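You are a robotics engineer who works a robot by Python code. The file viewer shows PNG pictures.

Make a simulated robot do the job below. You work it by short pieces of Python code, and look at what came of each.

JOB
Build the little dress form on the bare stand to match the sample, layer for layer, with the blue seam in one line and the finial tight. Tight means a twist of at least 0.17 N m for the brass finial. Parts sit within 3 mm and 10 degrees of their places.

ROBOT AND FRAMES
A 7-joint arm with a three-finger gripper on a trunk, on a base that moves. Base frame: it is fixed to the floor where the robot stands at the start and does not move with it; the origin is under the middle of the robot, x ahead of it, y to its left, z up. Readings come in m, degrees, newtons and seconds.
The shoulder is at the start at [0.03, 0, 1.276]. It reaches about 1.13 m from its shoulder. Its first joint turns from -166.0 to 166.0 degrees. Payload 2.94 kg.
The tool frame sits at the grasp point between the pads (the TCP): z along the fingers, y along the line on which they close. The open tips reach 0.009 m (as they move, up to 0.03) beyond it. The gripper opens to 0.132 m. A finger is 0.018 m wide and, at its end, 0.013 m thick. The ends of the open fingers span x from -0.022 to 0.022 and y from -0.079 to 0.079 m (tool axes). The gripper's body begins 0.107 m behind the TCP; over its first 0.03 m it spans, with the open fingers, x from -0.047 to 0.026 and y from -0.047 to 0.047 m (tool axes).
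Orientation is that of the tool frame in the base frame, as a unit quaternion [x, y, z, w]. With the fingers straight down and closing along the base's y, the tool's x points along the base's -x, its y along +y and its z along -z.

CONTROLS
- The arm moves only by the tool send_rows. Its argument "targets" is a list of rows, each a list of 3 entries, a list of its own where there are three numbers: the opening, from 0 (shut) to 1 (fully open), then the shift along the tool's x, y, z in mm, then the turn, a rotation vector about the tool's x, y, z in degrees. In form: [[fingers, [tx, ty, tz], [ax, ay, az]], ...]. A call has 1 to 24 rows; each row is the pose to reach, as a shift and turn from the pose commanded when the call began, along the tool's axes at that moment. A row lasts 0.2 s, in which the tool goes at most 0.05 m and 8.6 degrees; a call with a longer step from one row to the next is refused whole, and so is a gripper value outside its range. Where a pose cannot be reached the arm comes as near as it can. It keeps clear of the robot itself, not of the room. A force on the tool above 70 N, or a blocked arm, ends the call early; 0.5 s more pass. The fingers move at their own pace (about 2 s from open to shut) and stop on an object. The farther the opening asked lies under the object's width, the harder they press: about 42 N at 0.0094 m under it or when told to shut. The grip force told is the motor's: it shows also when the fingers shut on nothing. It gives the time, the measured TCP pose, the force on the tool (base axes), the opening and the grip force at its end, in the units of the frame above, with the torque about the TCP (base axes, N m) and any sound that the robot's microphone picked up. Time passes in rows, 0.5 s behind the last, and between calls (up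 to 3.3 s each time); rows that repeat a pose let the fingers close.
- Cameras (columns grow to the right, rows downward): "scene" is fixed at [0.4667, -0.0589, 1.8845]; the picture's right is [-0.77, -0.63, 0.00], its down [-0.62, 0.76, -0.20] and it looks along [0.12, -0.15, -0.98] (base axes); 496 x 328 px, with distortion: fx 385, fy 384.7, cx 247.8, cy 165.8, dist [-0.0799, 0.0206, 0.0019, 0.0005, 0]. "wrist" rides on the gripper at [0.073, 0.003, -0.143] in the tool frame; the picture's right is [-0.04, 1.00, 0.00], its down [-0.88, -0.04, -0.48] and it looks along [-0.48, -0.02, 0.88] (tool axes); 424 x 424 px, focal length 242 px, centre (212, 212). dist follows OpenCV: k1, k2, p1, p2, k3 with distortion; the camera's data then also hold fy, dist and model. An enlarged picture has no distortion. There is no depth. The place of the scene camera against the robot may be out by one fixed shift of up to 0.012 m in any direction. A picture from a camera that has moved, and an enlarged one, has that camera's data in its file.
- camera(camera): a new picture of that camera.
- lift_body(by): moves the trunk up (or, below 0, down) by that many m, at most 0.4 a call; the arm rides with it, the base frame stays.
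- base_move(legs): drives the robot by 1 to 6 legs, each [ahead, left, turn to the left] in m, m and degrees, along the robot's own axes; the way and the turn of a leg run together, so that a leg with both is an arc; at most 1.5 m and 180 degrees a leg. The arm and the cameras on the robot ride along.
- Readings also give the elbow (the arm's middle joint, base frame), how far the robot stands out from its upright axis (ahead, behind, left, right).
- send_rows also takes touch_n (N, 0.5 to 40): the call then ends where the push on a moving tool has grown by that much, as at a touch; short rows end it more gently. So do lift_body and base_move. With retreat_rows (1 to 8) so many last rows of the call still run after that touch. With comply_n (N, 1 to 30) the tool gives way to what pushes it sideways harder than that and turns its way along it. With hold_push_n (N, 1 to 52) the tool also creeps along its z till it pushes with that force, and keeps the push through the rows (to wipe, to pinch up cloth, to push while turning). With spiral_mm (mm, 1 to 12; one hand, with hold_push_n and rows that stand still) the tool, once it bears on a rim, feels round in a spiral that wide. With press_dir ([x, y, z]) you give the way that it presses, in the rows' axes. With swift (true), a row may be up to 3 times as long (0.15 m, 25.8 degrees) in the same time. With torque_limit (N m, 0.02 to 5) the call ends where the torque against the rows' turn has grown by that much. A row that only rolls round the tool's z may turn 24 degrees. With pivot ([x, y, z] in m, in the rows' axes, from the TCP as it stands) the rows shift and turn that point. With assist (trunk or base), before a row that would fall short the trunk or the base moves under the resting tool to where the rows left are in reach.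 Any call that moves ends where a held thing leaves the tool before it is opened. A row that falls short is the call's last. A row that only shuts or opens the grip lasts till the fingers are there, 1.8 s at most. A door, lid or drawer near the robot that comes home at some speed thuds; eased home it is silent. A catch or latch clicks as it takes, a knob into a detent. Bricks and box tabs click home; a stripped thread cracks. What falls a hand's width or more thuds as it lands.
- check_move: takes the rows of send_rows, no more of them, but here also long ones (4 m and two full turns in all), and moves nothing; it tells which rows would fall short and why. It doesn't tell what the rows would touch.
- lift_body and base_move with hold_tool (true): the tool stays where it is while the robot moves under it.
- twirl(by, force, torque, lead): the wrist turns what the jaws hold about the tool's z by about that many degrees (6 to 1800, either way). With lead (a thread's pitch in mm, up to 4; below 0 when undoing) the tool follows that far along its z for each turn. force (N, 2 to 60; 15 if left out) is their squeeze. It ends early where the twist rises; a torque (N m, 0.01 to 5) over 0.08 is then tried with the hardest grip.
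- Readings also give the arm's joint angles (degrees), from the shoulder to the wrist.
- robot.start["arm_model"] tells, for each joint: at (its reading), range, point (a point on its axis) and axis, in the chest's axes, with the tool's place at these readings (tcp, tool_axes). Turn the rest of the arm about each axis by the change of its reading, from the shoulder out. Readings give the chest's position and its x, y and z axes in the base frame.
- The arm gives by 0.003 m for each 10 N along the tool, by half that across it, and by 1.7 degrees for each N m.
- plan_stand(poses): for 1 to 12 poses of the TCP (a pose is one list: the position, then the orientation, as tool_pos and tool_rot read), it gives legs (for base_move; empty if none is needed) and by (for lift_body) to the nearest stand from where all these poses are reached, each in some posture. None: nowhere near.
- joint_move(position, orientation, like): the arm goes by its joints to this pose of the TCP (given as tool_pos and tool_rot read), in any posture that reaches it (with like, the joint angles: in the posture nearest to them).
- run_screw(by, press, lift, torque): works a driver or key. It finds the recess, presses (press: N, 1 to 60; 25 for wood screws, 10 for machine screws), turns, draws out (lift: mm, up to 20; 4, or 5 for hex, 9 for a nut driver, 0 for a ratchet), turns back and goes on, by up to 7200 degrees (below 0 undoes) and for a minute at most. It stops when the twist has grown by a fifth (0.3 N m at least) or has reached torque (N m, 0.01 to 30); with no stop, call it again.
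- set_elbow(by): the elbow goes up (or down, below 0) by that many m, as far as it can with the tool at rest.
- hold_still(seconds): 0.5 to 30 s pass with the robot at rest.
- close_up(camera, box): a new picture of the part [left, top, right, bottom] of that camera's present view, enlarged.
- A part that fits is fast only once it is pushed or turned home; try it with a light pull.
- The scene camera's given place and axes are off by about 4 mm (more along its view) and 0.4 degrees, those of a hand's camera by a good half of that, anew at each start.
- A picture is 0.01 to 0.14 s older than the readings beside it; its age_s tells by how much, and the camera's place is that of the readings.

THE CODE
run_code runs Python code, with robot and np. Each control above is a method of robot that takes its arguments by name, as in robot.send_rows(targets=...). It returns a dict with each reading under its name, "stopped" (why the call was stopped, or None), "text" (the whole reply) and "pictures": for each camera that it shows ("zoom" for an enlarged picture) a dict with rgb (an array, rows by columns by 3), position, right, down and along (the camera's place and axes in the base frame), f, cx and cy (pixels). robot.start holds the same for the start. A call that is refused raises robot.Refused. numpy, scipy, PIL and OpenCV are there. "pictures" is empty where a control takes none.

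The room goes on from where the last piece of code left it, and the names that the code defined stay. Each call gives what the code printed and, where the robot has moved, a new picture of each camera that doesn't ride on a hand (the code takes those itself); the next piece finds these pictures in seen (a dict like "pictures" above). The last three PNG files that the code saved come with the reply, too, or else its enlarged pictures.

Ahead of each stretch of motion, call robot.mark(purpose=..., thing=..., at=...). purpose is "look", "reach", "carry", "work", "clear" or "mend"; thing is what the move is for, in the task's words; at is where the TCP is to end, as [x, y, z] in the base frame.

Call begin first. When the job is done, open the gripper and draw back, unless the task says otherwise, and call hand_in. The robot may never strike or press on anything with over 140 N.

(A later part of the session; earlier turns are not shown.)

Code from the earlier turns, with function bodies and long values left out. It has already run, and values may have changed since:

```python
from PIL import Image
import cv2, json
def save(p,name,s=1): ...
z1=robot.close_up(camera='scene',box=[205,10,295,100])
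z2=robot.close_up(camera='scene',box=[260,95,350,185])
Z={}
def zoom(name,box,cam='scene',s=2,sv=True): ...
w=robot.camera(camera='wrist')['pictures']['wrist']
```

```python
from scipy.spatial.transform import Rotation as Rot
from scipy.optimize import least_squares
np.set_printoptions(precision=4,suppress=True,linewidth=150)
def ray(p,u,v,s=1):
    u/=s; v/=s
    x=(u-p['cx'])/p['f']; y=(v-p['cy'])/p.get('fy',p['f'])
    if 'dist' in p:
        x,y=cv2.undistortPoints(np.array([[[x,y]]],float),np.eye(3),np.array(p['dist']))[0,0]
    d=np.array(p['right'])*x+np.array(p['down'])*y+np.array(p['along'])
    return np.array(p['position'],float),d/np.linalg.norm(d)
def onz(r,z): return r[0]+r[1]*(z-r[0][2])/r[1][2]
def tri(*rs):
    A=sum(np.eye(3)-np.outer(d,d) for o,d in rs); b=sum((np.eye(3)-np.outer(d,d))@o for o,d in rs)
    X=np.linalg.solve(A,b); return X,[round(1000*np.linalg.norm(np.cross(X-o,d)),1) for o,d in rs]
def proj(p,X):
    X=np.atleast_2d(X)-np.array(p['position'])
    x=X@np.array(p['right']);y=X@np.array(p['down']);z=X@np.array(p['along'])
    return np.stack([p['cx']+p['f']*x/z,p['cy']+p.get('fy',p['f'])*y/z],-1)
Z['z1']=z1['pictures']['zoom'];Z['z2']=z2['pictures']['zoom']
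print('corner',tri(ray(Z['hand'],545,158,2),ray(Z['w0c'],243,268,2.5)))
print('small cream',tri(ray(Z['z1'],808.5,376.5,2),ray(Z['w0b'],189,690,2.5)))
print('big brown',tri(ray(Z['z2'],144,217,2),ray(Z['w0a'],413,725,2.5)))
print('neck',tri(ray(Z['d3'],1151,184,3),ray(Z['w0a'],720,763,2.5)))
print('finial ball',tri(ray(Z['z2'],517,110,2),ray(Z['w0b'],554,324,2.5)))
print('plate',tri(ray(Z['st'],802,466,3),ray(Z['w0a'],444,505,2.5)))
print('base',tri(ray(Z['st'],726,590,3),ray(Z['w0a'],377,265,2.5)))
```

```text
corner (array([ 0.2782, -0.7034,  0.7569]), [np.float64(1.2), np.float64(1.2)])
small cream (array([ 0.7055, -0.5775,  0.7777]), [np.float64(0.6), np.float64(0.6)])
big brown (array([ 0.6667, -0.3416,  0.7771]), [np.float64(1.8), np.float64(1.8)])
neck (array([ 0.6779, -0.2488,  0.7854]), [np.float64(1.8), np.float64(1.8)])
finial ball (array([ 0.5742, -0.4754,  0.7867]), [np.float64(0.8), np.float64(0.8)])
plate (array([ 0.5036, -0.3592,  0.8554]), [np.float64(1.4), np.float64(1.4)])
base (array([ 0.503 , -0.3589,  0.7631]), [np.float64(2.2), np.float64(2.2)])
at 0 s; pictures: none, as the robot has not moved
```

```python
def onvert(r,xy):
    o,d=r; t=((np.array(xy)-o[:2])@d[:2])/(d[:2]@d[:2]); return o+t*d
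P=onz(ray(Z['st'],802,467,3),0.855); print('plate',P)
print('stud top',onvert(ray(Z['st'],1019,123,3),P[:2]))
print('rod top',onvert(ray(Z['st'],1003.5,147.5,3),P[:2]))
for z,pts in [(0.855,[(766,468),(787,498),(844,465)]),(1.08,[(955,149),(981,187),(1052,145)])]:
    q=np.array([onz(ray(Z['st'],*p,3),z) for p in pts]); print(q, np.linalg.norm(np.diff(q,axis=0),axis=1), np.degrees(np.arctan2(*np.diff(q,axis=0)[:,1::-1].T)))
print('plate dia',np.linalg.norm(onz(ray(Z['st'],669,467,3),.855)-onz(ray(Z['st'],935,467,3),.855)))
print('base dia',np.linalg.norm(onz(ray(Z['st'],382,590,3),.763)-onz(ray(Z['st'],1070,590,3),.763)))
S=onz(ray(Z['sb'],722,592,3),.763);print('sample base',S)
print('sample ball',onvert(ray(Z['sa'],712,167,3),S[:2]))
parts={'redA':('d1',3,(467,419),(358,431)),'brownS':('d1',3,(835,221),(751,278)),'shoulder':('d1',3,(1309,390),(1358,380)),'redB':('d1',3,(917,752),(833,724)),
'darkBig':('d2',3,(341,635),(534,700)),'darkS':('d2',3,(1065,421),(1158,491)),'creamChest':('d3',3,(712,436),(764,483)),'creamHip':('d3',3,(1155.5,759),(1151,866)),'neck':('d3',3,(1151,184),(1162,134)),
'brownBig':('z2',2,(144,217),(200,194)),'creamS':('z1',2,(808.5,376.5),(851,353))}
for k,(im,s,h,e) in parts.items():
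    z=.785 if k=='neck' else .777
    H=onz(ray(Z[im],*h,s),z);E=onz(ray(Z[im],*e,s),z);d=E-H
    print(k,H,'seam len %.1f dir %.1f'%(1000*np.linalg.norm(d),np.degrees(np.arctan2(d[1],d[0]))))
for p in [(94,380),(320,888),(1277,357)]: print(onz(ray(robot.start['pictures']['scene'],*p,3),.757))
```

```text
plate [ 0.5042 -0.3604  0.855 ]
stud top [ 0.5038 -0.3605  1.0484]
rod top [ 0.5038 -0.3605  1.037 ]
[[ 0.5087 -0.3565  0.855 ]
 [ 0.5029 -0.3547  0.855 ]
 [ 0.4991 -0.3651  0.855 ]] [0.0061 0.0111] [ 162.4555 -110.2733]
[[ 0.5067 -0.341   1.08  ]
 [ 0.501  -0.3391  1.08  ]
 [ 0.4973 -0.3495  1.08  ]] [0.0061 0.011 ] [ 161.323  -109.5886]
plate dia 0.04393624599829991
base dia 0.12331739577360705
sample base [ 0.7951 -0.4438  0.763 ]
sample ball [ 0.7944 -0.4445  1.0636]
redA [0.9738 0.1031 0.777 ] seam len 28.0 dir 45.8
brownS [0.9366 0.0049 0.777 ] seam len 25.7 dir 75.6
shoulder [ 0.8114 -0.0401  0.777 ] seam len 12.8 dir -128.8
redB [0.8255 0.0923 0.777 ] seam len 22.9 dir 21.3
darkBig [0.7431 0.2059 0.777 ] seam len 34.9 dir -158.4
darkS [0.6724 0.102  0.777 ] seam len 20.1 dir -176.1
creamChest [ 0.7226 -0.1355  0.777 ] seam len 17.4 dir 177.4
creamHip [ 0.5887 -0.1432  0.777 ] seam len 25.7 dir 127.4
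neck [ 0.679  -0.2504  0.785 ] seam len 12.9 dir -62.2
brownBig [ 0.6676 -0.3432  0.777 ] seam len 25.6 dir -117.5
creamS [ 0.7057 -0.5784  0.777 ] seam len 22.1 dir -110.2
[1.2139 0.0999 0.757 ]
[0.6807 0.3137 0.757 ]
[ 0.2762 -0.7006  0.757 ]
at 0 s; pictures: none, as the robot has not moved
```

```python
L={}
for k,(im,s,h,e) in parts.items():
    z=.785 if k=='neck' else .777
    H=onz(ray(Z[im],*h,s),z);E=onz(ray(Z[im],*e,s),z);d=E-H
    L[k]=dict(H=H,sig=np.degrees(np.arctan2(d[1],d[0])))
order=['brownBig','creamHip','redB','darkS','creamS','brownS','darkBig','redA','creamChest','shoulder','neck']
SC=robot.start['pictures']['scene']
def projd(p,X):
    X=np.atleast_2d(X)-np.array(p['position'])
    c=np.stack([X@p['right'],X@p['down'],X@p['along']],-1)
    K=np.array([[p['f'],0,p['cx']],[0,p.get('fy',p['f']),p['cy']],[0,0,1]])
    return cv2.projectPoints(c,np.zeros(3),np.zeros(3),K,np.array(p.get('dist',np.zeros(5)),float))[0][:,0]
def rect(p,C,ang,hw=.05,hh=.04,ppm=5000,grid=True,gain=1):
    # picture up = direction ang, right = ang-90
    a=np.radians(ang);up=np.array([np.cos(a),np.sin(a),0]);rt=np.array([np.sin(a),-np.cos(a),0])
    W=int(2*hw*ppm);Hh=int(2*hh*ppm)
    u,v=np.meshgrid((np.arange(W)+.5)/ppm-hw,hh-(np.arange(Hh)+.5)/ppm)
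    X=np.array(C)+u[...,None]*rt+v[...,None]*up
    q=proj(p,X.reshape(-1,3)).reshape(Hh,W,2).astype(np.float32)-.5
    im=cv2.remap(np.asarray(p['rgb']).astype(np.uint8),q[...,0],q[...,1],cv2.INTER_CUBIC)
    if gain!=1: im=np.clip(im.astype(float)*gain,0,255).astype(np.uint8)
    if grid:
        for gx in np.arange(-.1,.101,.01):
            for gy in np.arange(-.1,.101,.01):
                cv2.circle(im,(int(round((gx+hw)*ppm)),int(round((hh-gy)*ppm))),1,(255,255,255),-1)
    return im
tiles=[]
for k in order:
    u,v=projd(SC,L[k]['H'])[0]
    z=zoom('L_'+k,[int(u-40),int(v-27),int(u+40),int(v+26)],sv=False)
    im=rect(z,L[k]['H'],L[k]['sig'],gain=1.3);cv2.putText(im,k,(5,20),0,.7,(255,255,0),2);tiles.append(im)
tiles.append(np.zeros_like(tiles[0]))
Image.fromarray(np.vstack([np.hstack(tiles[0:3]),np.hstack(tiles[3:6])])).save('t1.png')
Image.fromarray(np.vstack([np.hstack(tiles[6:9]),np.hstack(tiles[9:12])])).save('t2.png')
```

```text
at 0 s; pictures: t1.png, t2.png
```

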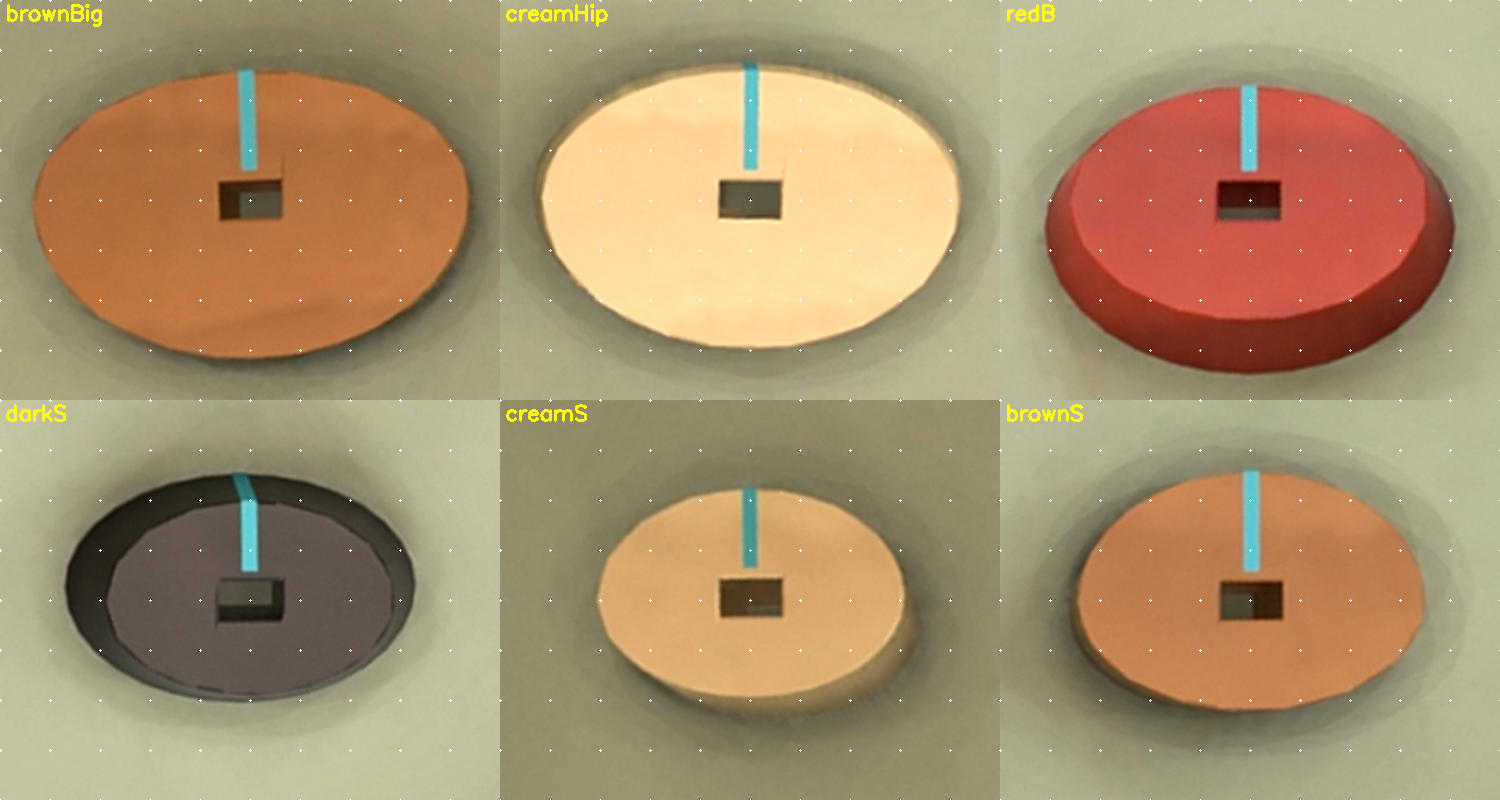

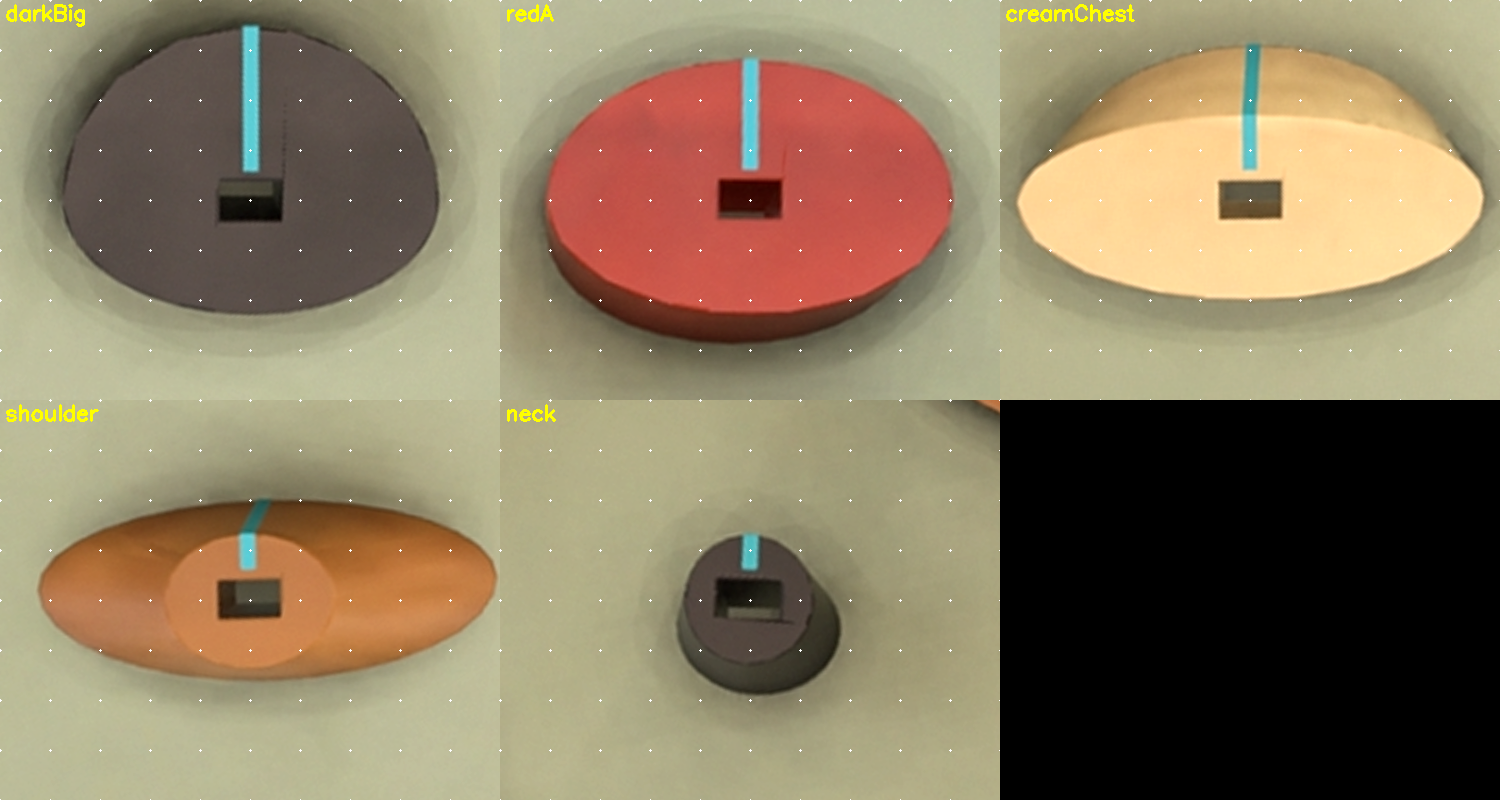

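```python
def pose(r): return np.array(r['tool_pos'],float),Rot.from_quat(r['tool_rot'])
def rect3(p,C,rt,up,hw,hh,ppm=4000,gain=1.5,step=.01):
    W=int(2*hw*ppm);Hh=int(2*hh*ppm)
    u,v=np.meshgrid((np.arange(W)+.5)/ppm-hw,hh-(np.arange(Hh)+.5)/ppm)
    X=np.array(C)+u[...,None]*rt+v[...,None]*up
    q=proj(p,X.reshape(-1,3)).reshape(Hh,W,2).astype(np.float32)-.5
    im=cv2.remap(np.asarray(p['rgb']).astype(np.uint8),q[...,0],q[...,1],cv2.INTER_CUBIC)
    im=np.clip(im.astype(float)*gain,0,255).astype(np.uint8)
    for i in range(-30,31):
        for j in range(-30,31):
            cv2.circle(im,(int(round((i*step+hw)*ppm)),int(round((hh-j*step)*ppm))),2 if (i%5==0 and j%5==0) else 1,(255,255,0) if (i%5==0 and j%5==0) else (255,255,255),-1)
    return im
p0,R0=pose(robot.start);M=R0.as_matrix()
z=zoom('hand2',[420,95,496,200],s=3)
Image.fromarray(rect3(z,p0+M@np.array([0,0,-.15]),M[:,0],-M[:,2],.12,.1,ppm=5000,gain=1.8)).save('h.png')
w=robot.camera(camera='wrist')['pictures']['wrist']
print('cam in tool',M.T@(w['position']-p0),M.T@w['right'],M.T@w['down'],M.T@w['along'])
zoom('tipL',[75,185,135,250],cam='wrist',s=2)
```

```text
cam in tool [ 0.0742  0.0052 -0.1442] [-0.0432  0.9991  0.0005] [-0.8781 -0.0377 -0.4768] [-0.4764 -0.0212  0.879 ]
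at 0 s; pictures: hand2.png, h.png, tipL.png
```

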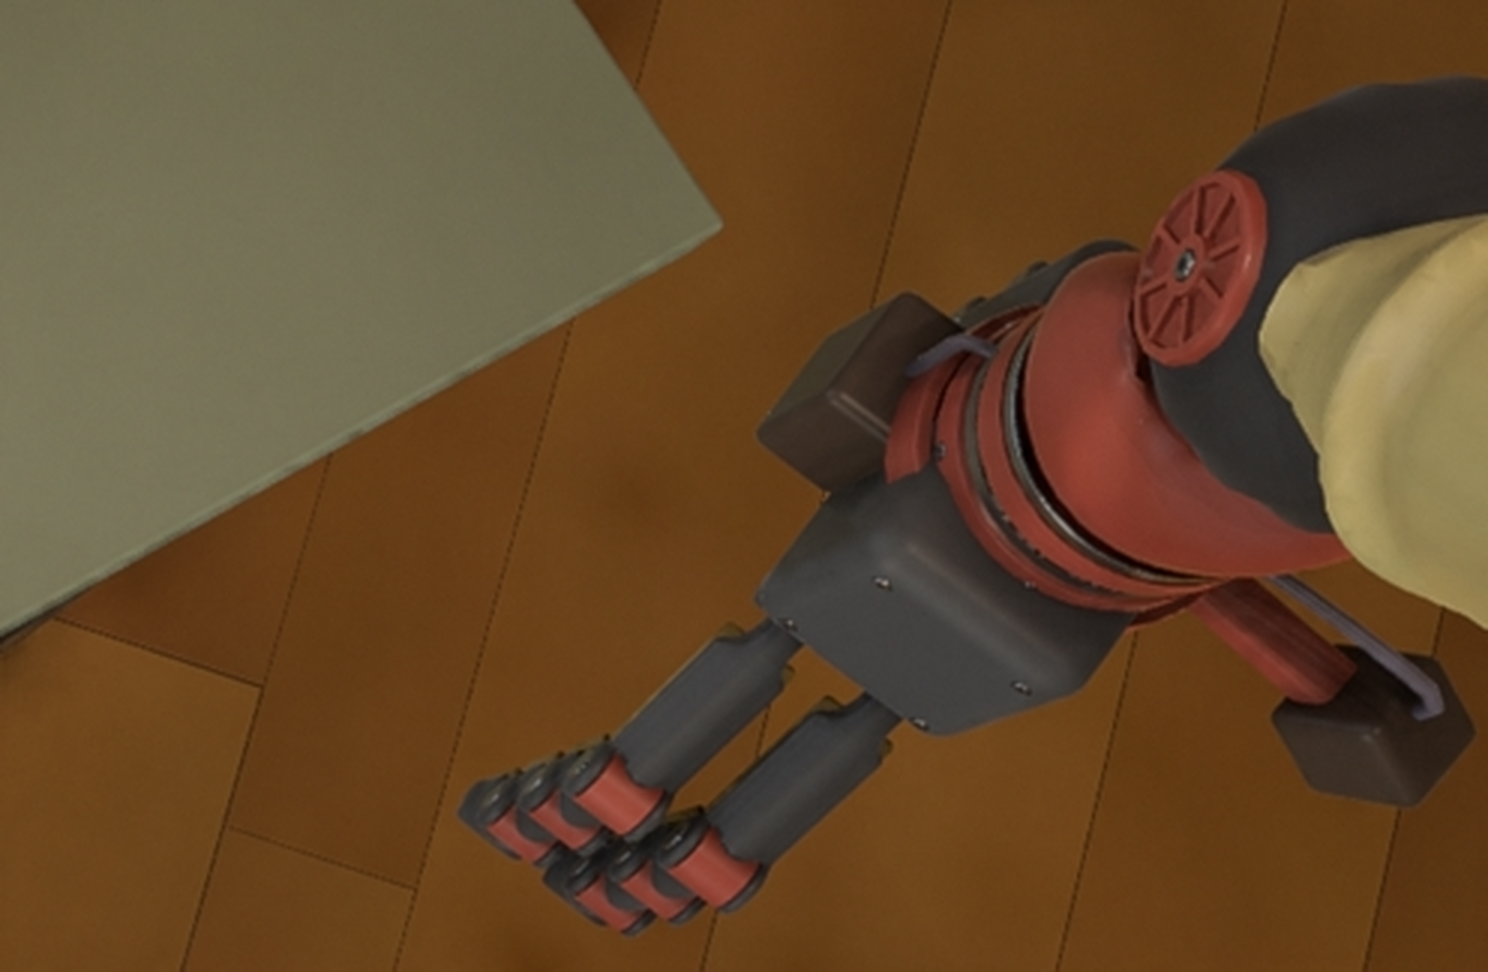

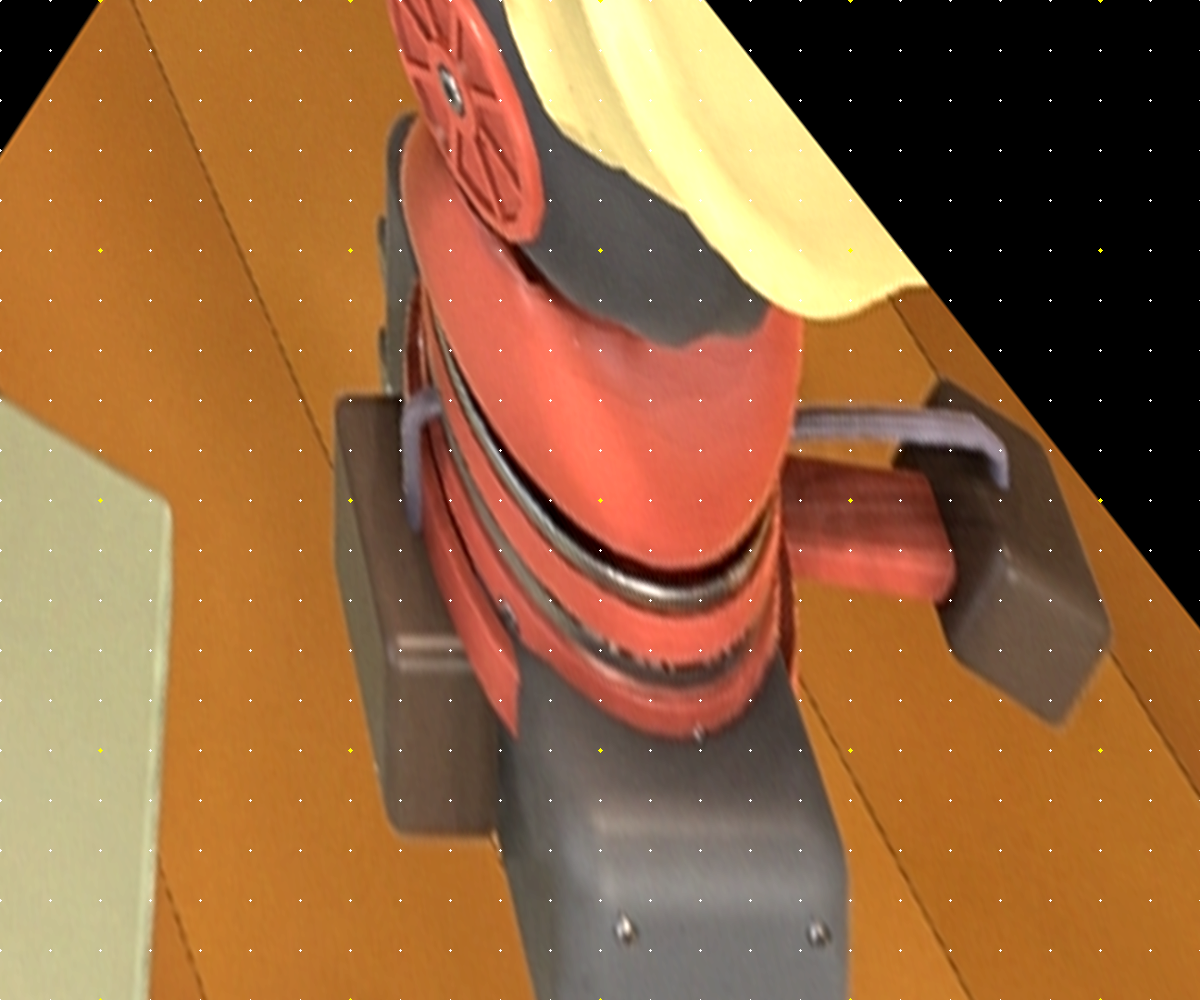

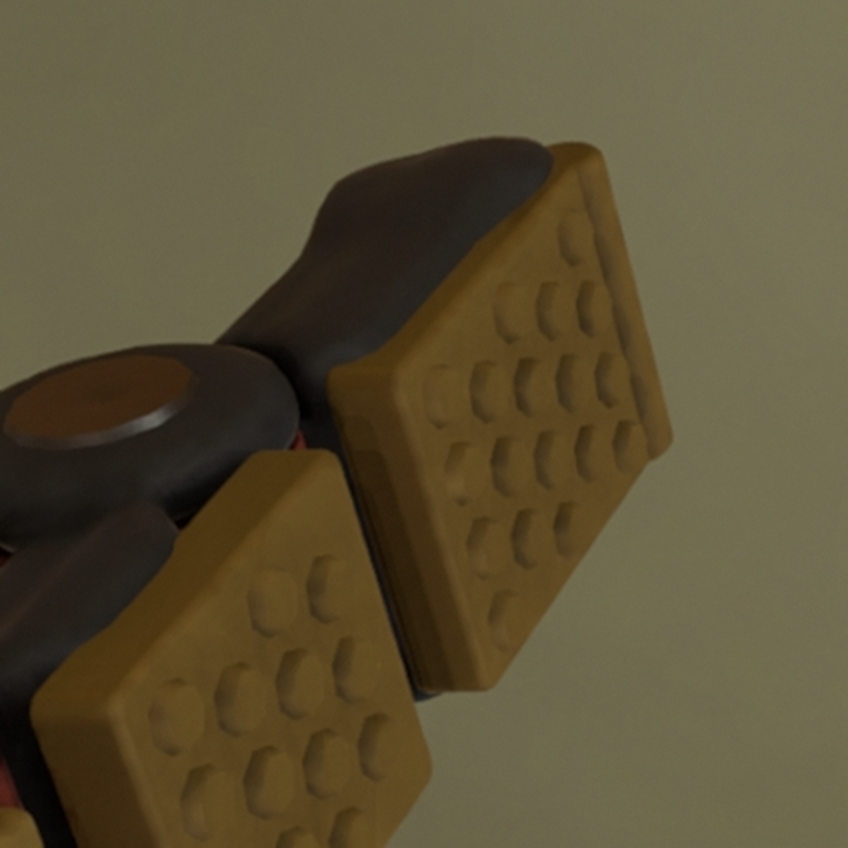

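```python
def ori(phi,lam=0):
    a=np.radians(phi);l=np.radians(lam)
    ex=np.array([np.cos(a),np.sin(a),0]);ez=np.array([0,0,-1.]);ey=np.cross(ez,ex)
    return Rot.from_matrix(np.stack([np.cos(l)*ex+np.sin(l)*ez,ey,np.cos(l)*ez-np.sin(l)*ex],1))
def philam(R):
    M=R.as_matrix();y=M[:,1];phi=np.degrees(np.arctan2(y[0],-y[1]))%360
    return phi,np.degrees(np.arcsin(-M[2,0])),np.degrees(np.arcsin(y[2]))
def dirv(a): return np.array([np.cos(np.radians(a)),np.sin(np.radians(a)),0])
UP=np.array([0,0,1.])
CAMT=M.T@(w['position']-p0)
def tool_ray(zp,u,v,s,r):
    o,d=ray(zp,u,v,s);p,R=pose(r);return R.inv().apply(o-p),R.inv().apply(d)
for uv in [(603,148),(672,442),(400,368),(492,688)]:
    o,d=tool_ray(Z['tipL'],*uv,2,robot.start);print(o+d*(-.066-o[1])/d[1], 'with stated mount', np.array([.073,.003,-.143])+d*(-.066-.003)/d[1])
def P7(p,R): return list(map(float,p))+list(map(float,R.as_quat()))
poses=[]
for k in ['brownBig','creamHip','redB','darkS','creamS','brownS','darkBig','redA']:
    lam={'brownBig':25,'creamHip':25,'redB':-16,'darkS':-16}.get(k,0)
    poses.append(P7(L[k]['H']+[0,0,.008],ori(L[k]['sig']-90,lam)))
poses+= [P7([.504,-.36,1.11],ori(70,0)),P7([.507,-.352,.885],ori(70,25)),P7([.504,-.36,1.11],ori(70,25))]
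r=robot.plan_stand(poses=poses);print(r['text'])
print([k for k in dir(robot) if not k.startswith('_')])
```

```text
[ 0.0031 -0.066   0.0162] with stated mount [ 0.0041 -0.066   0.0125]
[-0.0155 -0.066   0.0156] with stated mount [-0.014  -0.066   0.0119]
[ 0.0044 -0.066  -0.0116] with stated mount [ 0.0053 -0.066  -0.0145]
[-0.014  -0.066  -0.0118] with stated mount [-0.0125 -0.066  -0.0147]
legs: [[0.3, -0.075, 0.0]]
by: 0.0
['Refused', 'start']
at 0 s; pictures: scene
```

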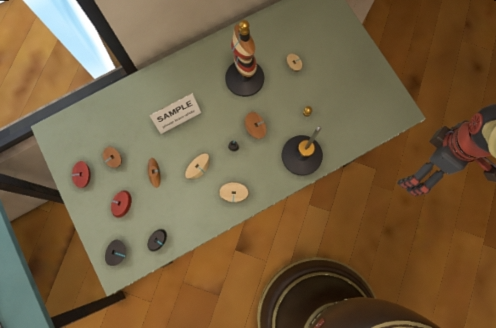

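```python
AM=robot.start['arm_model'];q0=np.array(AM['at']);RNG=np.array(AM['range'])
def fk(q,chest):
    Rm=np.eye(3);t=np.zeros(3);pts=[]
    for i in range(7):
        a=np.array(AM['axis'][i]);a/=np.linalg.norm(a);c=np.array(AM['point'][i])
        pts.append(Rm@c+t+chest)
        Ri=Rot.from_rotvec(a*np.radians(q[i]-q0[i])).as_matrix()
        t=t+Rm@(c-Ri@c);Rm=Rm@Ri
    return Rm@np.array(AM['tcp'])+t+chest,Rot.from_matrix(Rm@np.array(AM['tool_axes']).T),np.array(pts)
def ik(p,R,chest,qi):
    def f(q):
        a,b,_=fk(q,chest);return np.r_[1000*(a-p),200*(b*R.inv()).as_rotvec(),.001*(q-qi)]
    lo=RNG[:,0].copy();hi=RNG[:,1].copy();lo[6]=-400;hi[6]=400
    s=least_squares(f,np.clip(qi,lo+1,hi-1),bounds=(lo,hi));return s.x,np.linalg.norm(s.fun[:3])
ch=np.array([.173,.037,1.274])
for k in order:
    lam={'brownBig':25,'creamHip':25,'redB':-16,'darkS':-16}.get(k,0)
    for off in (-90,90):
        phi=L[k]['sig']+off;p=L[k]['H']+[0,0,.008];ad=np.degrees(np.arctan2(p[1]-ch[1],p[0]-ch[0]))
        q,e=ik(p,ori(phi,lam),ch,np.array([-ad,30,25,70,0,50,(ad-phi)%360-180]));print(k,round(phi%360),q.round(),round(e,1))
for phi in (70,250):
  for lam in (25,0,-16):
    for zz in (.88,1.1):
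        q,e=ik(np.array([.504,-.36,zz]),ori(phi,lam),ch,np.array([50,10,25,100,0,40,(-50-phi)%360-180]));print(phi,lam,zz,q.round(),round(e,1))
```

```text
brownBig 153 [ 42.  43.  41.  86. -24. -15.  10.] 0.0
brownBig 333 [ 37.  66.  23.  53.  -5.  63. 173.] 0.0
creamHip 37 [ 13.  35.  55.  76. -34.  36. 161.] 0.0
creamHip 217 [  40.    7.   95.   62.   68.   26. -142.] 0.0
redB 291 [-11.  45.  47.  60. -33.  30. -71.] 0.0
redB 111 [ 1. 53. 35. 61. 24. 40. 48.] 0.0
darkS 94 [ 1. 24. 71. 67. 40. 25. 47.] 0.0
darkS 274 [-16.  27.  66.  70. -37.  26. -43.] 0.0
creamS 160 [ 51.  80.  11.  35.  -0.  53. -31.] 0.0
creamS 340 [ 51.  80.  11.  35.  -0.  53. 149.] 0.0
brownS 346 [   3.   66.   23.   49.    0.   42. -168.] 0.0
brownS 166 [ 3. 66. 23. 49.  0. 42. 12.] 0.0
darkBig 112 [-17.  43.  41.  75.   0.  21.  85.] 0.0
darkBig 292 [-17.  43.  41.  75.   0.  21. -95.] 0.0
redA 316 [  -5.   74.   16.   41.    0.   49. -131.] 0.0
redA 136 [-5. 74. 16. 41.  0. 49. 49.] 0.0
creamChest 87 [19. 41. 43. 77.  0. 20. 74.] 0.0
creamChest 267 [  19.   41.   43.   77.    0.   20. -106.] 0.0
shoulder 141 [ 7. 48. 37. 68.  0. 27. 31.] 0.0
shoulder 321 [   7.   48.   37.   68.    0.   27. -149.] 0.0
neck 208 [ 31.  41.  42.  76.   0.  21. -59.] 0.0
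neck 28 [ 31.  41.  42.  76.   0.  21. 121.] 0.0
70 25 0.88 [ 41.   3.  81.  71. -58.  28. 122.] 0.0
70 25 1.1 [ 41.  -2.  43. 102. -42.  36. 103.] 0.0
70 0 0.88 [53. 29. 37. 95. -0. 19. 57.] 0.0
70 0 1.1 [ 53.   9.  27. 103.  -0.  41.  57.] 0.0
70 -16 0.88 [59. 34. 36. 88. 22. 35. 32.] 0.0
70 -16 1.1 [59. 16. 25. 97. 15. 54. 40.] 0.0
250 25 0.88 [  62.   38.   34.   84.   26.   45. -154.] 0.0
250 25 1.1 [  62.   20.   24.   93.   21.   62. -145.] 0.0
250 0 0.88 [  53.   29.   37.   95.   -0.   19. -123.] 0.0
250 0 1.1 [  53.    9.   27.  103.   -0.   41. -123.] 0.0
250 -16 0.88 [ 45.  10.  68.  79. -43.  22. -75.] 0.0
250 -16 1.1 [ 45.   3.  33. 105. -26.  34. -94.] 0.0
at 0 s; pictures: none, as the robot has not moved
```

```python
ch=np.array(robot.start['chest position'])
for k,lam in [('brownBig',25),('creamHip',25),('redB',-16),('darkS',-16)]:
    for off in (-90,90):
        phi=L[k]['sig']+off;p=L[k]['H']+[0,0,.008];ad=np.degrees(np.arctan2(p[1]-ch[1],p[0]-ch[0]))
        q,e=ik(p,ori(phi,lam),ch,np.array([-ad,30,28,80,0,40,(ad-phi)%360-180]));print(k,round(phi%360),q.round(),round(e,1))
for phi in (70,250):
  for lam in (25,0,-16):
    for zz in (.88,1.1):
        q,e=ik(np.array([.504,-.36,zz]),ori(phi,lam),ch,np.array([35,20,28,100,0,40,(-35-phi)%360-180]));print(phi,lam,zz,q.round(),round(e,1))
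def rel(pc,Rc,p,R,g): return [float(g),[float(x) for x in 1000*Rc.inv().apply(np.array(p)-pc)],[float(x) for x in np.degrees((Rc.inv()*R).as_rotvec())]]
seq=[([.40,-.40,1.12],ori(165,15)),([.60,-.33,1.10],ori(152.5,25)),([.66,-.34,.86],ori(152.5,25)),([.66,-.34,.785],ori(152.5,25)),([.64,-.33,1.05],ori(120,25)),([.507,-.352,1.10],ori(70,25)),([.507,-.352,.88],ori(70,25))]
print(robot.check_move(targets=[rel(p0,R0,p,R,.6) for p,R in seq])['text'])
```

```text
brownBig 153 [ 28.  56.  25.  76. -12.  -2.  11.] 0.0
brownBig 333 [  28.  107.  -11.   16.   -0.   92. -181.] 2.5
creamHip 37 [  7.  57.  29.  64. -22.  50. 154.] 0.0
creamHip 217 [  24.   23.   84.   46.   58.   26. -114.] 0.0
redB 291 [-12.  78.  12.  39. -21.  49. -86.] 0.0
redB 111 [-2. 92.  1. 27. 17. 66. 63.] 0.0
darkS 94 [-3. 53. 35. 62. 29. 34. 64.] 0.0
darkS 274 [-15.  55.  32.  61. -26.  38. -57.] 0.0
70 25 0.88 [ 26.  32.  46.  75. -48.  34. 126.] 0.0
70 25 1.1 [ 26.  18.  28.  91. -35.  46. 109.] 0.0
70 0 0.88 [37. 39. 29. 84.  0. 28. 73.] 0.0
70 0 1.1 [37. 22. 21. 90.  0. 47. 73.] 0.0
70 -16 0.88 [44. 43. 29. 78. 23. 39. 47.] 0.0
70 -16 1.1 [44. 26. 21. 86. 18. 56. 55.] 0.0
250 25 0.88 [  47.   46.   28.   75.   31.   48. -141.] 0.0
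250 25 1.1 [  47.   29.   21.   83.   25.   63. -132.] 0.0
250 0 0.88 [  37.   39.   29.   84.    0.   28. -107.] 0.0
250 0 1.1 [  37.   22.   21.   90.    0.   47. -107.] 0.0
250 -16 0.88 [ 30.  34.  39.  79. -34.  29. -70.] 0.0
250 -16 1.1 [ 30.  19.  25.  92. -23.  44. -84.] 0.0
every row is in reach
at 0 s; pictures: scene
```

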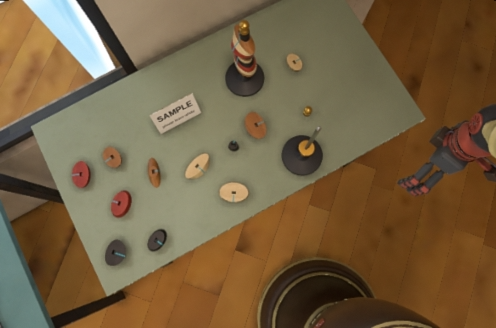

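```python
from scipy.interpolate import BSpline
ST={'r':robot.start,'g':1.0,'phi':180.}
LOG=[]
def show(r):
    p,R=pose(r);print('t',r['t'],'p',p,'phi/lam/roll',np.round(philam(R),2),'F',r['force'],'T',r['torque'],'open',r['opening'],'grip',r['grip_force'],'q',r['joint angles'],'stopped',r['stopped'])
    extra=[l for l in r['text'].split('\n') if l.split(':')[0] not in ('t','tool_pos','tool_rot','force','torque','opening','grip_force','joint angles','elbow','trunk travel left (down, up)','robot x, y, heading','stands out','chest position','chest axes')]
    if extra: print('  ',extra)
def upd(r):
    ST['r']=r;LOG.append({k:v for k,v in r.items() if k!='pictures'});show(r);return r
def path(ctrl,g=None,vmax=.044,wmax=7.8,ramp=3,gspan=(0,.7)):
    # ctrl: control points [x,y,z,phi,lam]; the first one is the present pose
    pc,Rc=pose(ST['r']);ph,la,ro=philam(Rc);ph+=360*round((ST['phi']-ph)/360)
    C=np.array([[*pc,ph,la,ro]]+[list(c)+[0]*(6-len(c)) for c in ctrl],float);k=min(2,len(C)-1)
    kn=np.r_[[0]*k,np.linspace(0,1,len(C)-k+1),[1]*k];Q=BSpline(kn,C,k)(np.linspace(0,1,600))
    d=np.diff(Q,axis=0);s=np.r_[0,np.cumsum(np.maximum(np.linalg.norm(d[:,:3],axis=1)/vmax,np.linalg.norm(d[:,3:],axis=1)/wmax))]
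    n=1
    while True:
        v=np.minimum(1,np.minimum(np.arange(1,n+1),np.arange(n,0,-1))/ramp)
        if v.sum()>=s[-1]:break
        n+=1
    ss=np.cumsum(v)/v.sum()*s[-1];out=[]
    g0=ST['g'];g=g0 if g is None else g
    for i,x in enumerate(ss):
        q=np.array([np.interp(x,s,Q[:,j]) for j in range(6)])
        gg=g if (i+1)/n>=gspan[0] else g0
        out.append((q[:3],ori(q[3],q[4])*Rot.from_rotvec([np.radians(q[5]),0,0]),gg))
    return out,C[-1,3]
def go(ctrl,g=None,check=True,dry=False,send={},**kw):
    out,phi=path(ctrl,g,**kw);pc,Rc=pose(ST['r'])
    if dry:
        for p,R,gg in out: print(p,np.round(philam(R),1),round(gg,3))
        return
    nch=-(-len(out)//24);per=-(-len(out)//nch)
    if check:
        sub=out[::nch] if nch>1 else out
        t=robot.check_move(targets=[rel(pc,Rc,*o) for o in sub])['text']
        if 'every row is in reach' not in t: print(t);raise Exception('reach')
    for i in range(0,len(out),per):
        chk=out[i:i+per]
        r=robot.send_rows(targets=[rel(pc,Rc,*o) for o in chk],**send);upd(r);ST['g']=chk[-1][2]
        if r['stopped']: break
        pc,Rc=chk[-1][:2]
    ST['phi']=phi
    return r
V={}
def wpic(name,s=2,sv=True):
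    w=robot.camera(camera='wrist')['pictures']['wrist'];w['r']=ST['r'];V[name]=w
    p,R=pose(ST['r']);print(name,'cam in tool',R.inv().apply(w['position']-p),R.inv().apply(w['along']))
    if sv: save(w,name+'.png',s)
    return w
def wzoom(name,w,X,half=35,s=2.5,sv=True):
    u,v=proj(w,X)[0];u=int(np.clip(round(u),half,424-half));v=int(np.clip(round(v),half,424-half))
    z=zoom(name,[u-half,v-half,u+half,v+half],cam='wrist',s=s,sv=sv);z['r']=ST['r'];return z
STUD=np.array([.504,-.3604,1.048])
robot.mark(purpose='reach',thing='big brown layer',at=[.66,-.34,.785])
go([[.33,-.42,1.11,172,7],[.47,-.35,1.115,158,20]],g=.076/.132)
w=wpic('a1');wzoom('a1s',w,STUD);wzoom('a1m',w,[.795,-.444,.95],half=60)
```

```text
t 2.8 p [ 0.4708 -0.3492  1.1177] phi/lam/roll [158.01  19.81   0.09] F [0.0, -0.9, 0.7] T [0.0, 0.03, 0.0] open 0.0754 grip 0.1 q [41.7, 4.5, 28.4, 107.4, 18.2, 21.6, -35.6] stopped None
   ["joints allow a turn about the tool's z of: [210.0, -140.0]"]
a1 cam in tool [ 0.0764  0.0048 -0.1453] [-0.4762 -0.0228  0.879 ]
at 3 s; pictures: scene, a1.png, a1s.png, a1m.png
```

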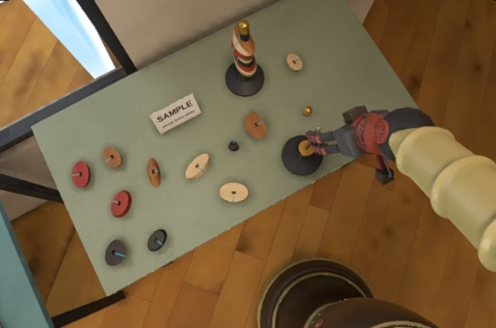

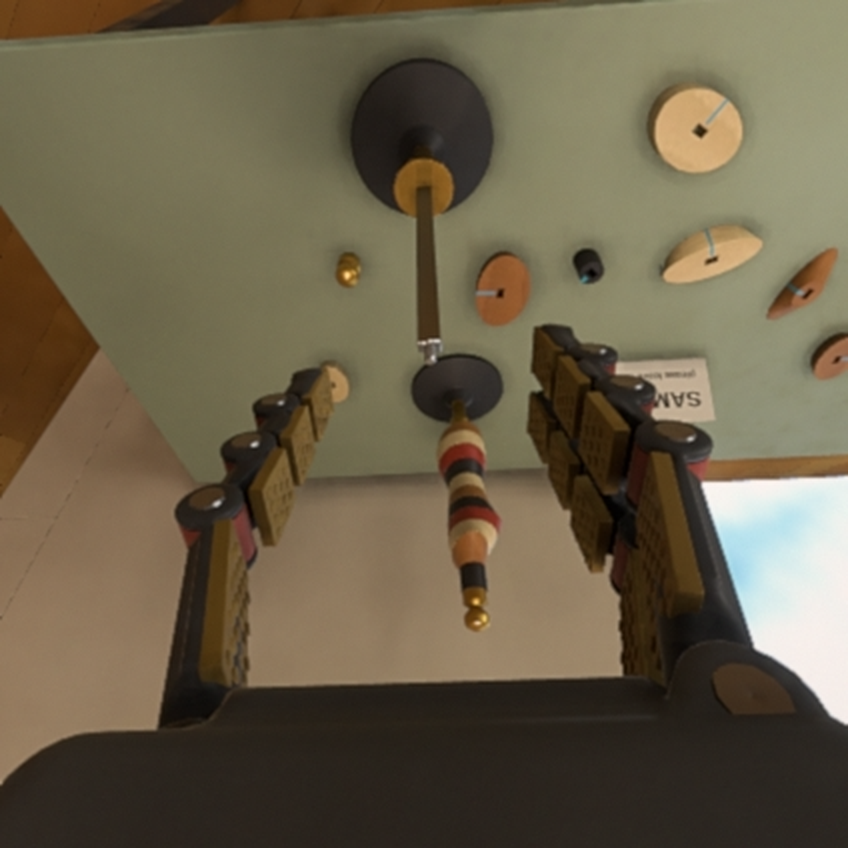

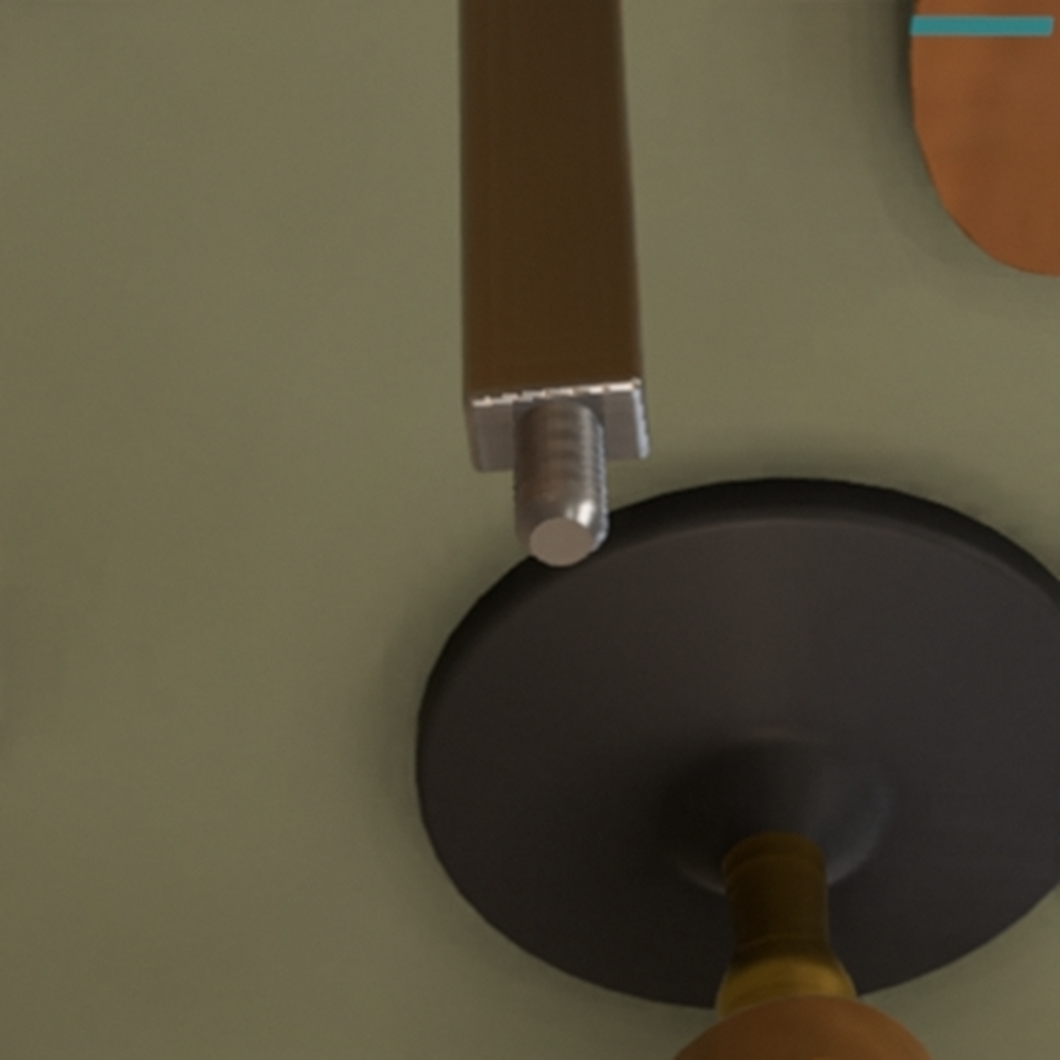

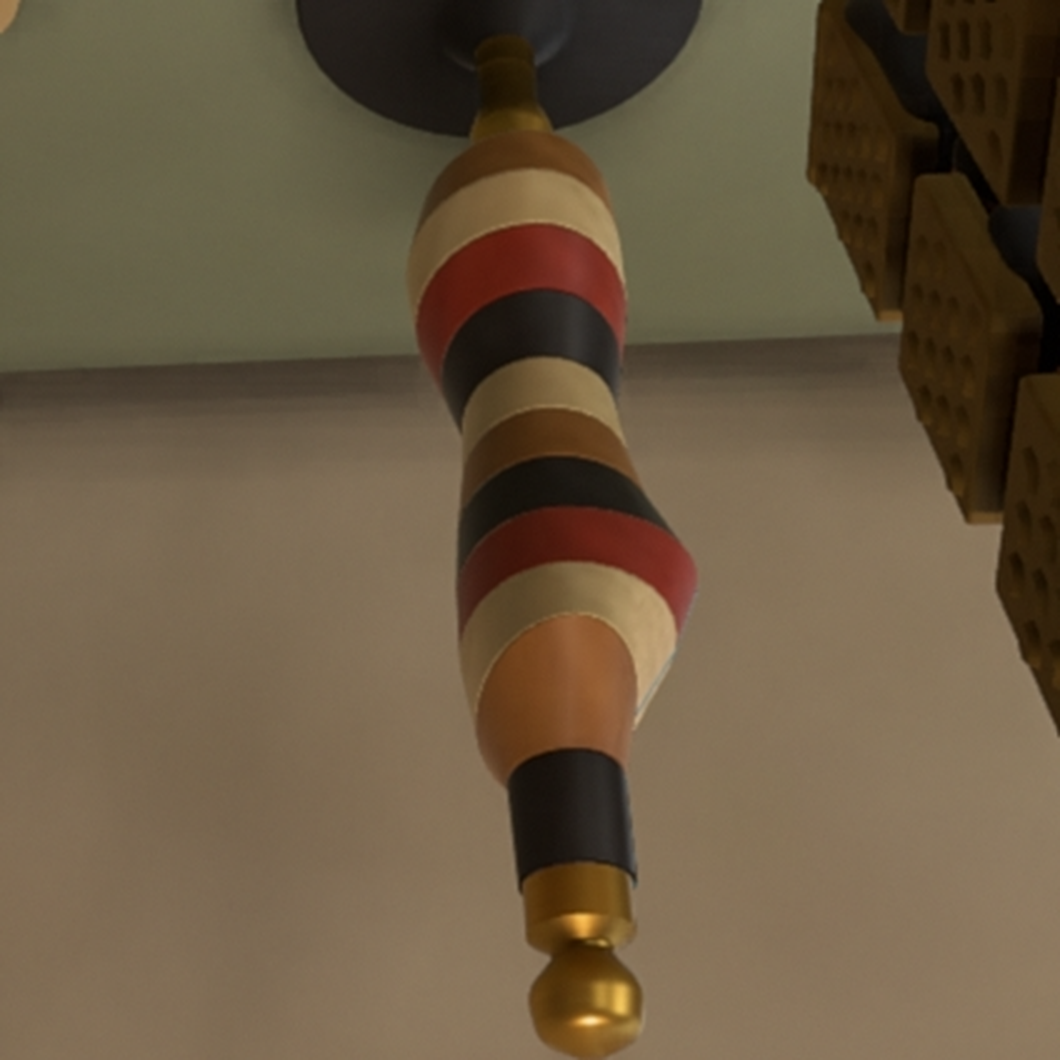

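```python
from scipy.ndimage import map_coordinates, gaussian_filter, gaussian_filter1d
dims={'brownBig':(43.5,26,31.6),'creamHip':(41.7,25.8,29.5),'redB':(35.4,23,23.8),'darkS':(28.3,19.6,18.5),'creamS':(30.6,22.3,19.2),'brownS':(34.6,25.8,22),'darkBig':(37.4,34.8,22.8),'redA':(40.4,28.2,22.6),'creamChest':(46.6,17,19.7),'shoulder':(17,13.3,13.4),'neck':(12.8,12.8,12.8)}
HOLE=[12.7,7.8]
# layer frame: x = seam direction, y = long axis, z up, origin at the hole's middle in the top face
def model(dm,hole=None,parts_=('rim','hole','seam')):
    a,f,b=dm;hl,hs=hole or HOLE;P=[];N=[];K=[]
    if 'rim' in parts_:
        for t in np.radians(np.arange(9,352,4.5)):
            c=f if np.cos(t)>0 else b
            P.append([c*np.cos(t),a*np.sin(t)]);n=np.array([np.cos(t)/c,np.sin(t)/a]);N.append(n/np.linalg.norm(n));K.append(0)
    if 'hole' in parts_:
        for s in(-1,1):
            for t in np.linspace(-.8,.8,10): P.append([s*hs/2,t*hl/2]);N.append([s,0]);K.append(1)
            for t in np.linspace(-.7,.7,8): P.append([t*hs/2,s*hl/2]);N.append([0,s]);K.append(1)
    if 'seam' in parts_:
        for s in(-1,1):
            for t in np.linspace(7.2,f-1.5,8): P.append([t,s*1.5]);N.append([0,s]);K.append(2)
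    P=np.c_[np.array(P)/1000,np.zeros(len(P))];N=np.c_[np.array(N,float),np.zeros(len(N))];return P,N,np.array(K)
def lpose(x): return np.array(x[:3]),Rot.from_euler('ZYX',[x[3],x[4],x[5]],degrees=True)
def edges(pic,X,Nw,rng,minmag=2.):
    if 'sm' not in pic: pic['sm']=gaussian_filter(np.sqrt(np.asarray(pic['rgb']).astype(float))*16,(.7,.7,0))
    im=pic['sm'];ts=np.linspace(-rng,rng,41)
    q=proj(pic,(X[:,None]+ts[None,:,None]*Nw[:,None]).reshape(-1,3)).reshape(len(X),-1,2)
    ok=(q[...,0].min(1)>2)&(q[...,1].min(1)>2)&(q[...,0].max(1)<im.shape[1]-2)&(q[...,1].max(1)<im.shape[0]-2)
    v=np.stack([map_coordinates(im[...,c],[q[...,1]-.5,q[...,0]-.5],order=1,mode='nearest') for c in range(3)],-1)
    px=np.linalg.norm(q[:,1]-q[:,0],axis=1)
    gm=np.linalg.norm(gaussian_filter1d(v,1.5,axis=1,order=1,mode='nearest'),axis=2)/px[:,None]
    i=np.clip(gm.argmax(1),1,39);ar=np.arange(len(X));a,b,c=gm[ar,i-1],gm[ar,i],gm[ar,i+1]
    fr=np.clip(.5*(a-c)/np.minimum(a-2*b+c,-1e-9),-1,1);ok&=(b>minmag)&(i>1)&(i<39)
    t=ts[i]+fr*(ts[1]-ts[0]);return proj(pic,X+t[:,None]*Nw),ok
def fit(pics,x0,dm,free=(0,1,3),freedim=False,rngs=(.0025,.0012,.0007,.0007),mask=None,parts_=('rim','hole','seam'),mdl=model):
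    pics=pics if isinstance(pics,list) else [pics]
    x=np.r_[np.array(x0,float),[0]*(6-len(x0)),dm,HOLE].astype(float);fr=list(free)+([6,7,8,9,10] if freedim else [])
    sc=np.array([.001]*3+[1]*8)
    def geo(x):
        P,N,K=mdl(x[6:9],list(x[9:11]),parts_);p,R=lpose(x);return p+R.apply(P),R.apply(N),K,R,P
    for rng in rngs:
        X,Nw,K,R,P=geo(x);obs=[]
        for pic in pics:
            q,ok=edges(pic,X,Nw,rng)
            if rng>.0015: ok&=(K!=2)
            if mask: ok&=mask(P*1000,K)
            ds=np.array([ray(pic,*u)[1] for u in q]);obs.append((pic,ds,ok,q))
        def res(dx):
            y=x.copy();y[fr]+=dx*sc[fr];X,Nw,K,R,P=geo(y);n=R.apply(UP);o=[]
            for pic,ds,ok,q in obs:
                O=pic['position'];Y=O+ds*(((X-O)@n)/(ds@n))[:,None];o.append(1000*((Y-X)*Nw).sum(1)[ok])
            return np.concatenate(o+[.01*dx])
        s=least_squares(res,np.zeros(len(fr)),loss='cauchy',f_scale=.15 if rng<.001 else .4);x[fr]+=s.x*sc[fr]
    return x,dict(med=float(np.median(np.abs(s.fun))),n=len(s.fun),obs=obs,X=geo(x)[0])
def overlay(info,name=None,s=2.5,i=0,gain=1.3):
    pic,ds,ok,q=info['obs'][i];im=cv2.resize(np.clip(np.asarray(pic['rgb'])*gain,0,255).astype(np.uint8),None,fx=s,fy=s,interpolation=cv2.INTER_CUBIC)
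    for u,o in zip(proj(pic,info['X']),ok): cv2.circle(im,(int(u[0]*s),int(u[1]*s)),2,(0,255,0) if o else (255,0,255),-1)
    if name: Image.fromarray(im).save(name)
    return im
for k in order:
    x,info=fit(Z['L_'+k],[*L[k]['H'],L[k]['sig']],dims[k],freedim=True,rngs=(.0014,.0008,.0008))
    L[k]['x']=x;print(k,x[:4],x[6:],round(info['med'],3),info['n'])
w2=robot.camera(camera='wrist')['pictures']['wrist'];print(w2['position'],w['position'])
tiles=[]
for k in ['brownBig','creamHip','neck','creamChest']:
    z=wzoom('a1_'+k,w,L[k]['H'],sv=False)
    x,info=fit(z,L[k]['x'][:4],L[k]['x'][6:9],free=(0,1,3),rngs=(.006,.004,.002,.001))
    x,info=fit(z,x[:4],L[k]['x'][6:9],free=(0,1,2,3),rngs=(.001,.0008));print(k,x[:4],info['med'],info['n'],'tri',tri((z['position'],(x[:3]-z['position'])/np.linalg.norm(x[:3]-z['position'])),(SC['position'],(L[k]['x'][:3]-SC['position'])/np.linalg.norm(L[k]['x'][:3]-SC['position']))))
    tiles.append(overlay(info,s=1.5))
Image.fromarray(np.vstack([np.hstack(tiles[:2]),np.hstack(tiles[2:])])).save('f.png')
print('stud',tri(ray(Z['st'],1019,123,3),ray(Z['a1s'],561,541,2.5)),'shoulder',tri(ray(Z['st'],1003.5,147.5,3),ray(Z['a1s'],559,427,2.5)))
```

```text
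brownBig [   0.6675   -0.3431    0.777  -115.6751] [43.5211 25.6263 31.5217 12.5922  7.8789] 0.081 137
creamHip [  0.5887  -0.1431   0.777  126.8688] [41.5624 25.7722 29.5841 12.6191  7.661 ] 0.072 137
redB [ 0.8252  0.0924  0.777  21.2573] [35.5544 22.8591 23.679  12.594   7.7271] 0.092 137
darkS [   0.6723    0.102     0.777  -175.8297] [28.3246 19.306  19.2535 13.6606  8.837 ] 0.096 137
creamS [   0.7053   -0.5786    0.777  -109.4129] [30.5843 21.6918 19.864  12.5207  7.5452] 0.054 137
brownS [ 0.9368  0.0047  0.777  75.9399] [34.6033 25.6938 21.6793 12.477   7.6762] 0.07 137
darkBig [   0.7428    0.206     0.777  -158.4268] [37.7414 34.0178 23.1856 12.7887  8.662 ] 0.06 137
redA [ 0.9743  0.1036  0.777  45.5004] [40.5329 27.1194 23.3967 12.4523  6.0604] 0.088 137
creamChest [  0.7226  -0.1353   0.777  178.0971] [46.4053 16.9921 19.7955 12.5186  7.5821] 0.048 137
shoulder [   0.8113   -0.0403    0.777  -126.7417] [16.9024 12.8914 13.7466 12.5913  7.7735] 0.064 136
neck [  0.6794  -0.2505   0.785  -64.146 ] [12.8294 12.6259 12.6275 13.2822  7.5967] 0.079 137
[ 0.3602 -0.2996  1.2285] [ 0.3602 -0.2996  1.2285]
brownBig [   0.6651   -0.3406    0.7787 -115.4325] 0.1029160693536451 133 tri (array([ 0.6671, -0.3419,  0.7767]), [np.float64(1.2), np.float64(1.2)])
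creamHip [  0.5849  -0.1412   0.7797 127.0885] 0.07190701679257605 133 tri (array([ 0.5872, -0.1418,  0.7781]), [np.float64(1.9), np.float64(1.9)])
neck [  0.6772  -0.2478   0.7858 -63.8573] 0.11318762863832471 133 tri (array([ 0.6785, -0.249 ,  0.7854]), [np.float64(1.6), np.float64(1.6)])
creamChest [  0.7186  -0.1328   0.7793 178.2362] 0.07870170739961885 133 tri (array([ 0.721 , -0.1337,  0.7781]), [np.float64(1.9), np.float64(1.9)])
stud (array([ 0.5037, -0.3592,  1.0498]), [np.float64(0.7), np.float64(0.7)]) shoulder (array([ 0.5037, -0.3592,  1.0385]), [np.float64(0.7), np.float64(0.7)])
at 3 s; pictures: f.png
```

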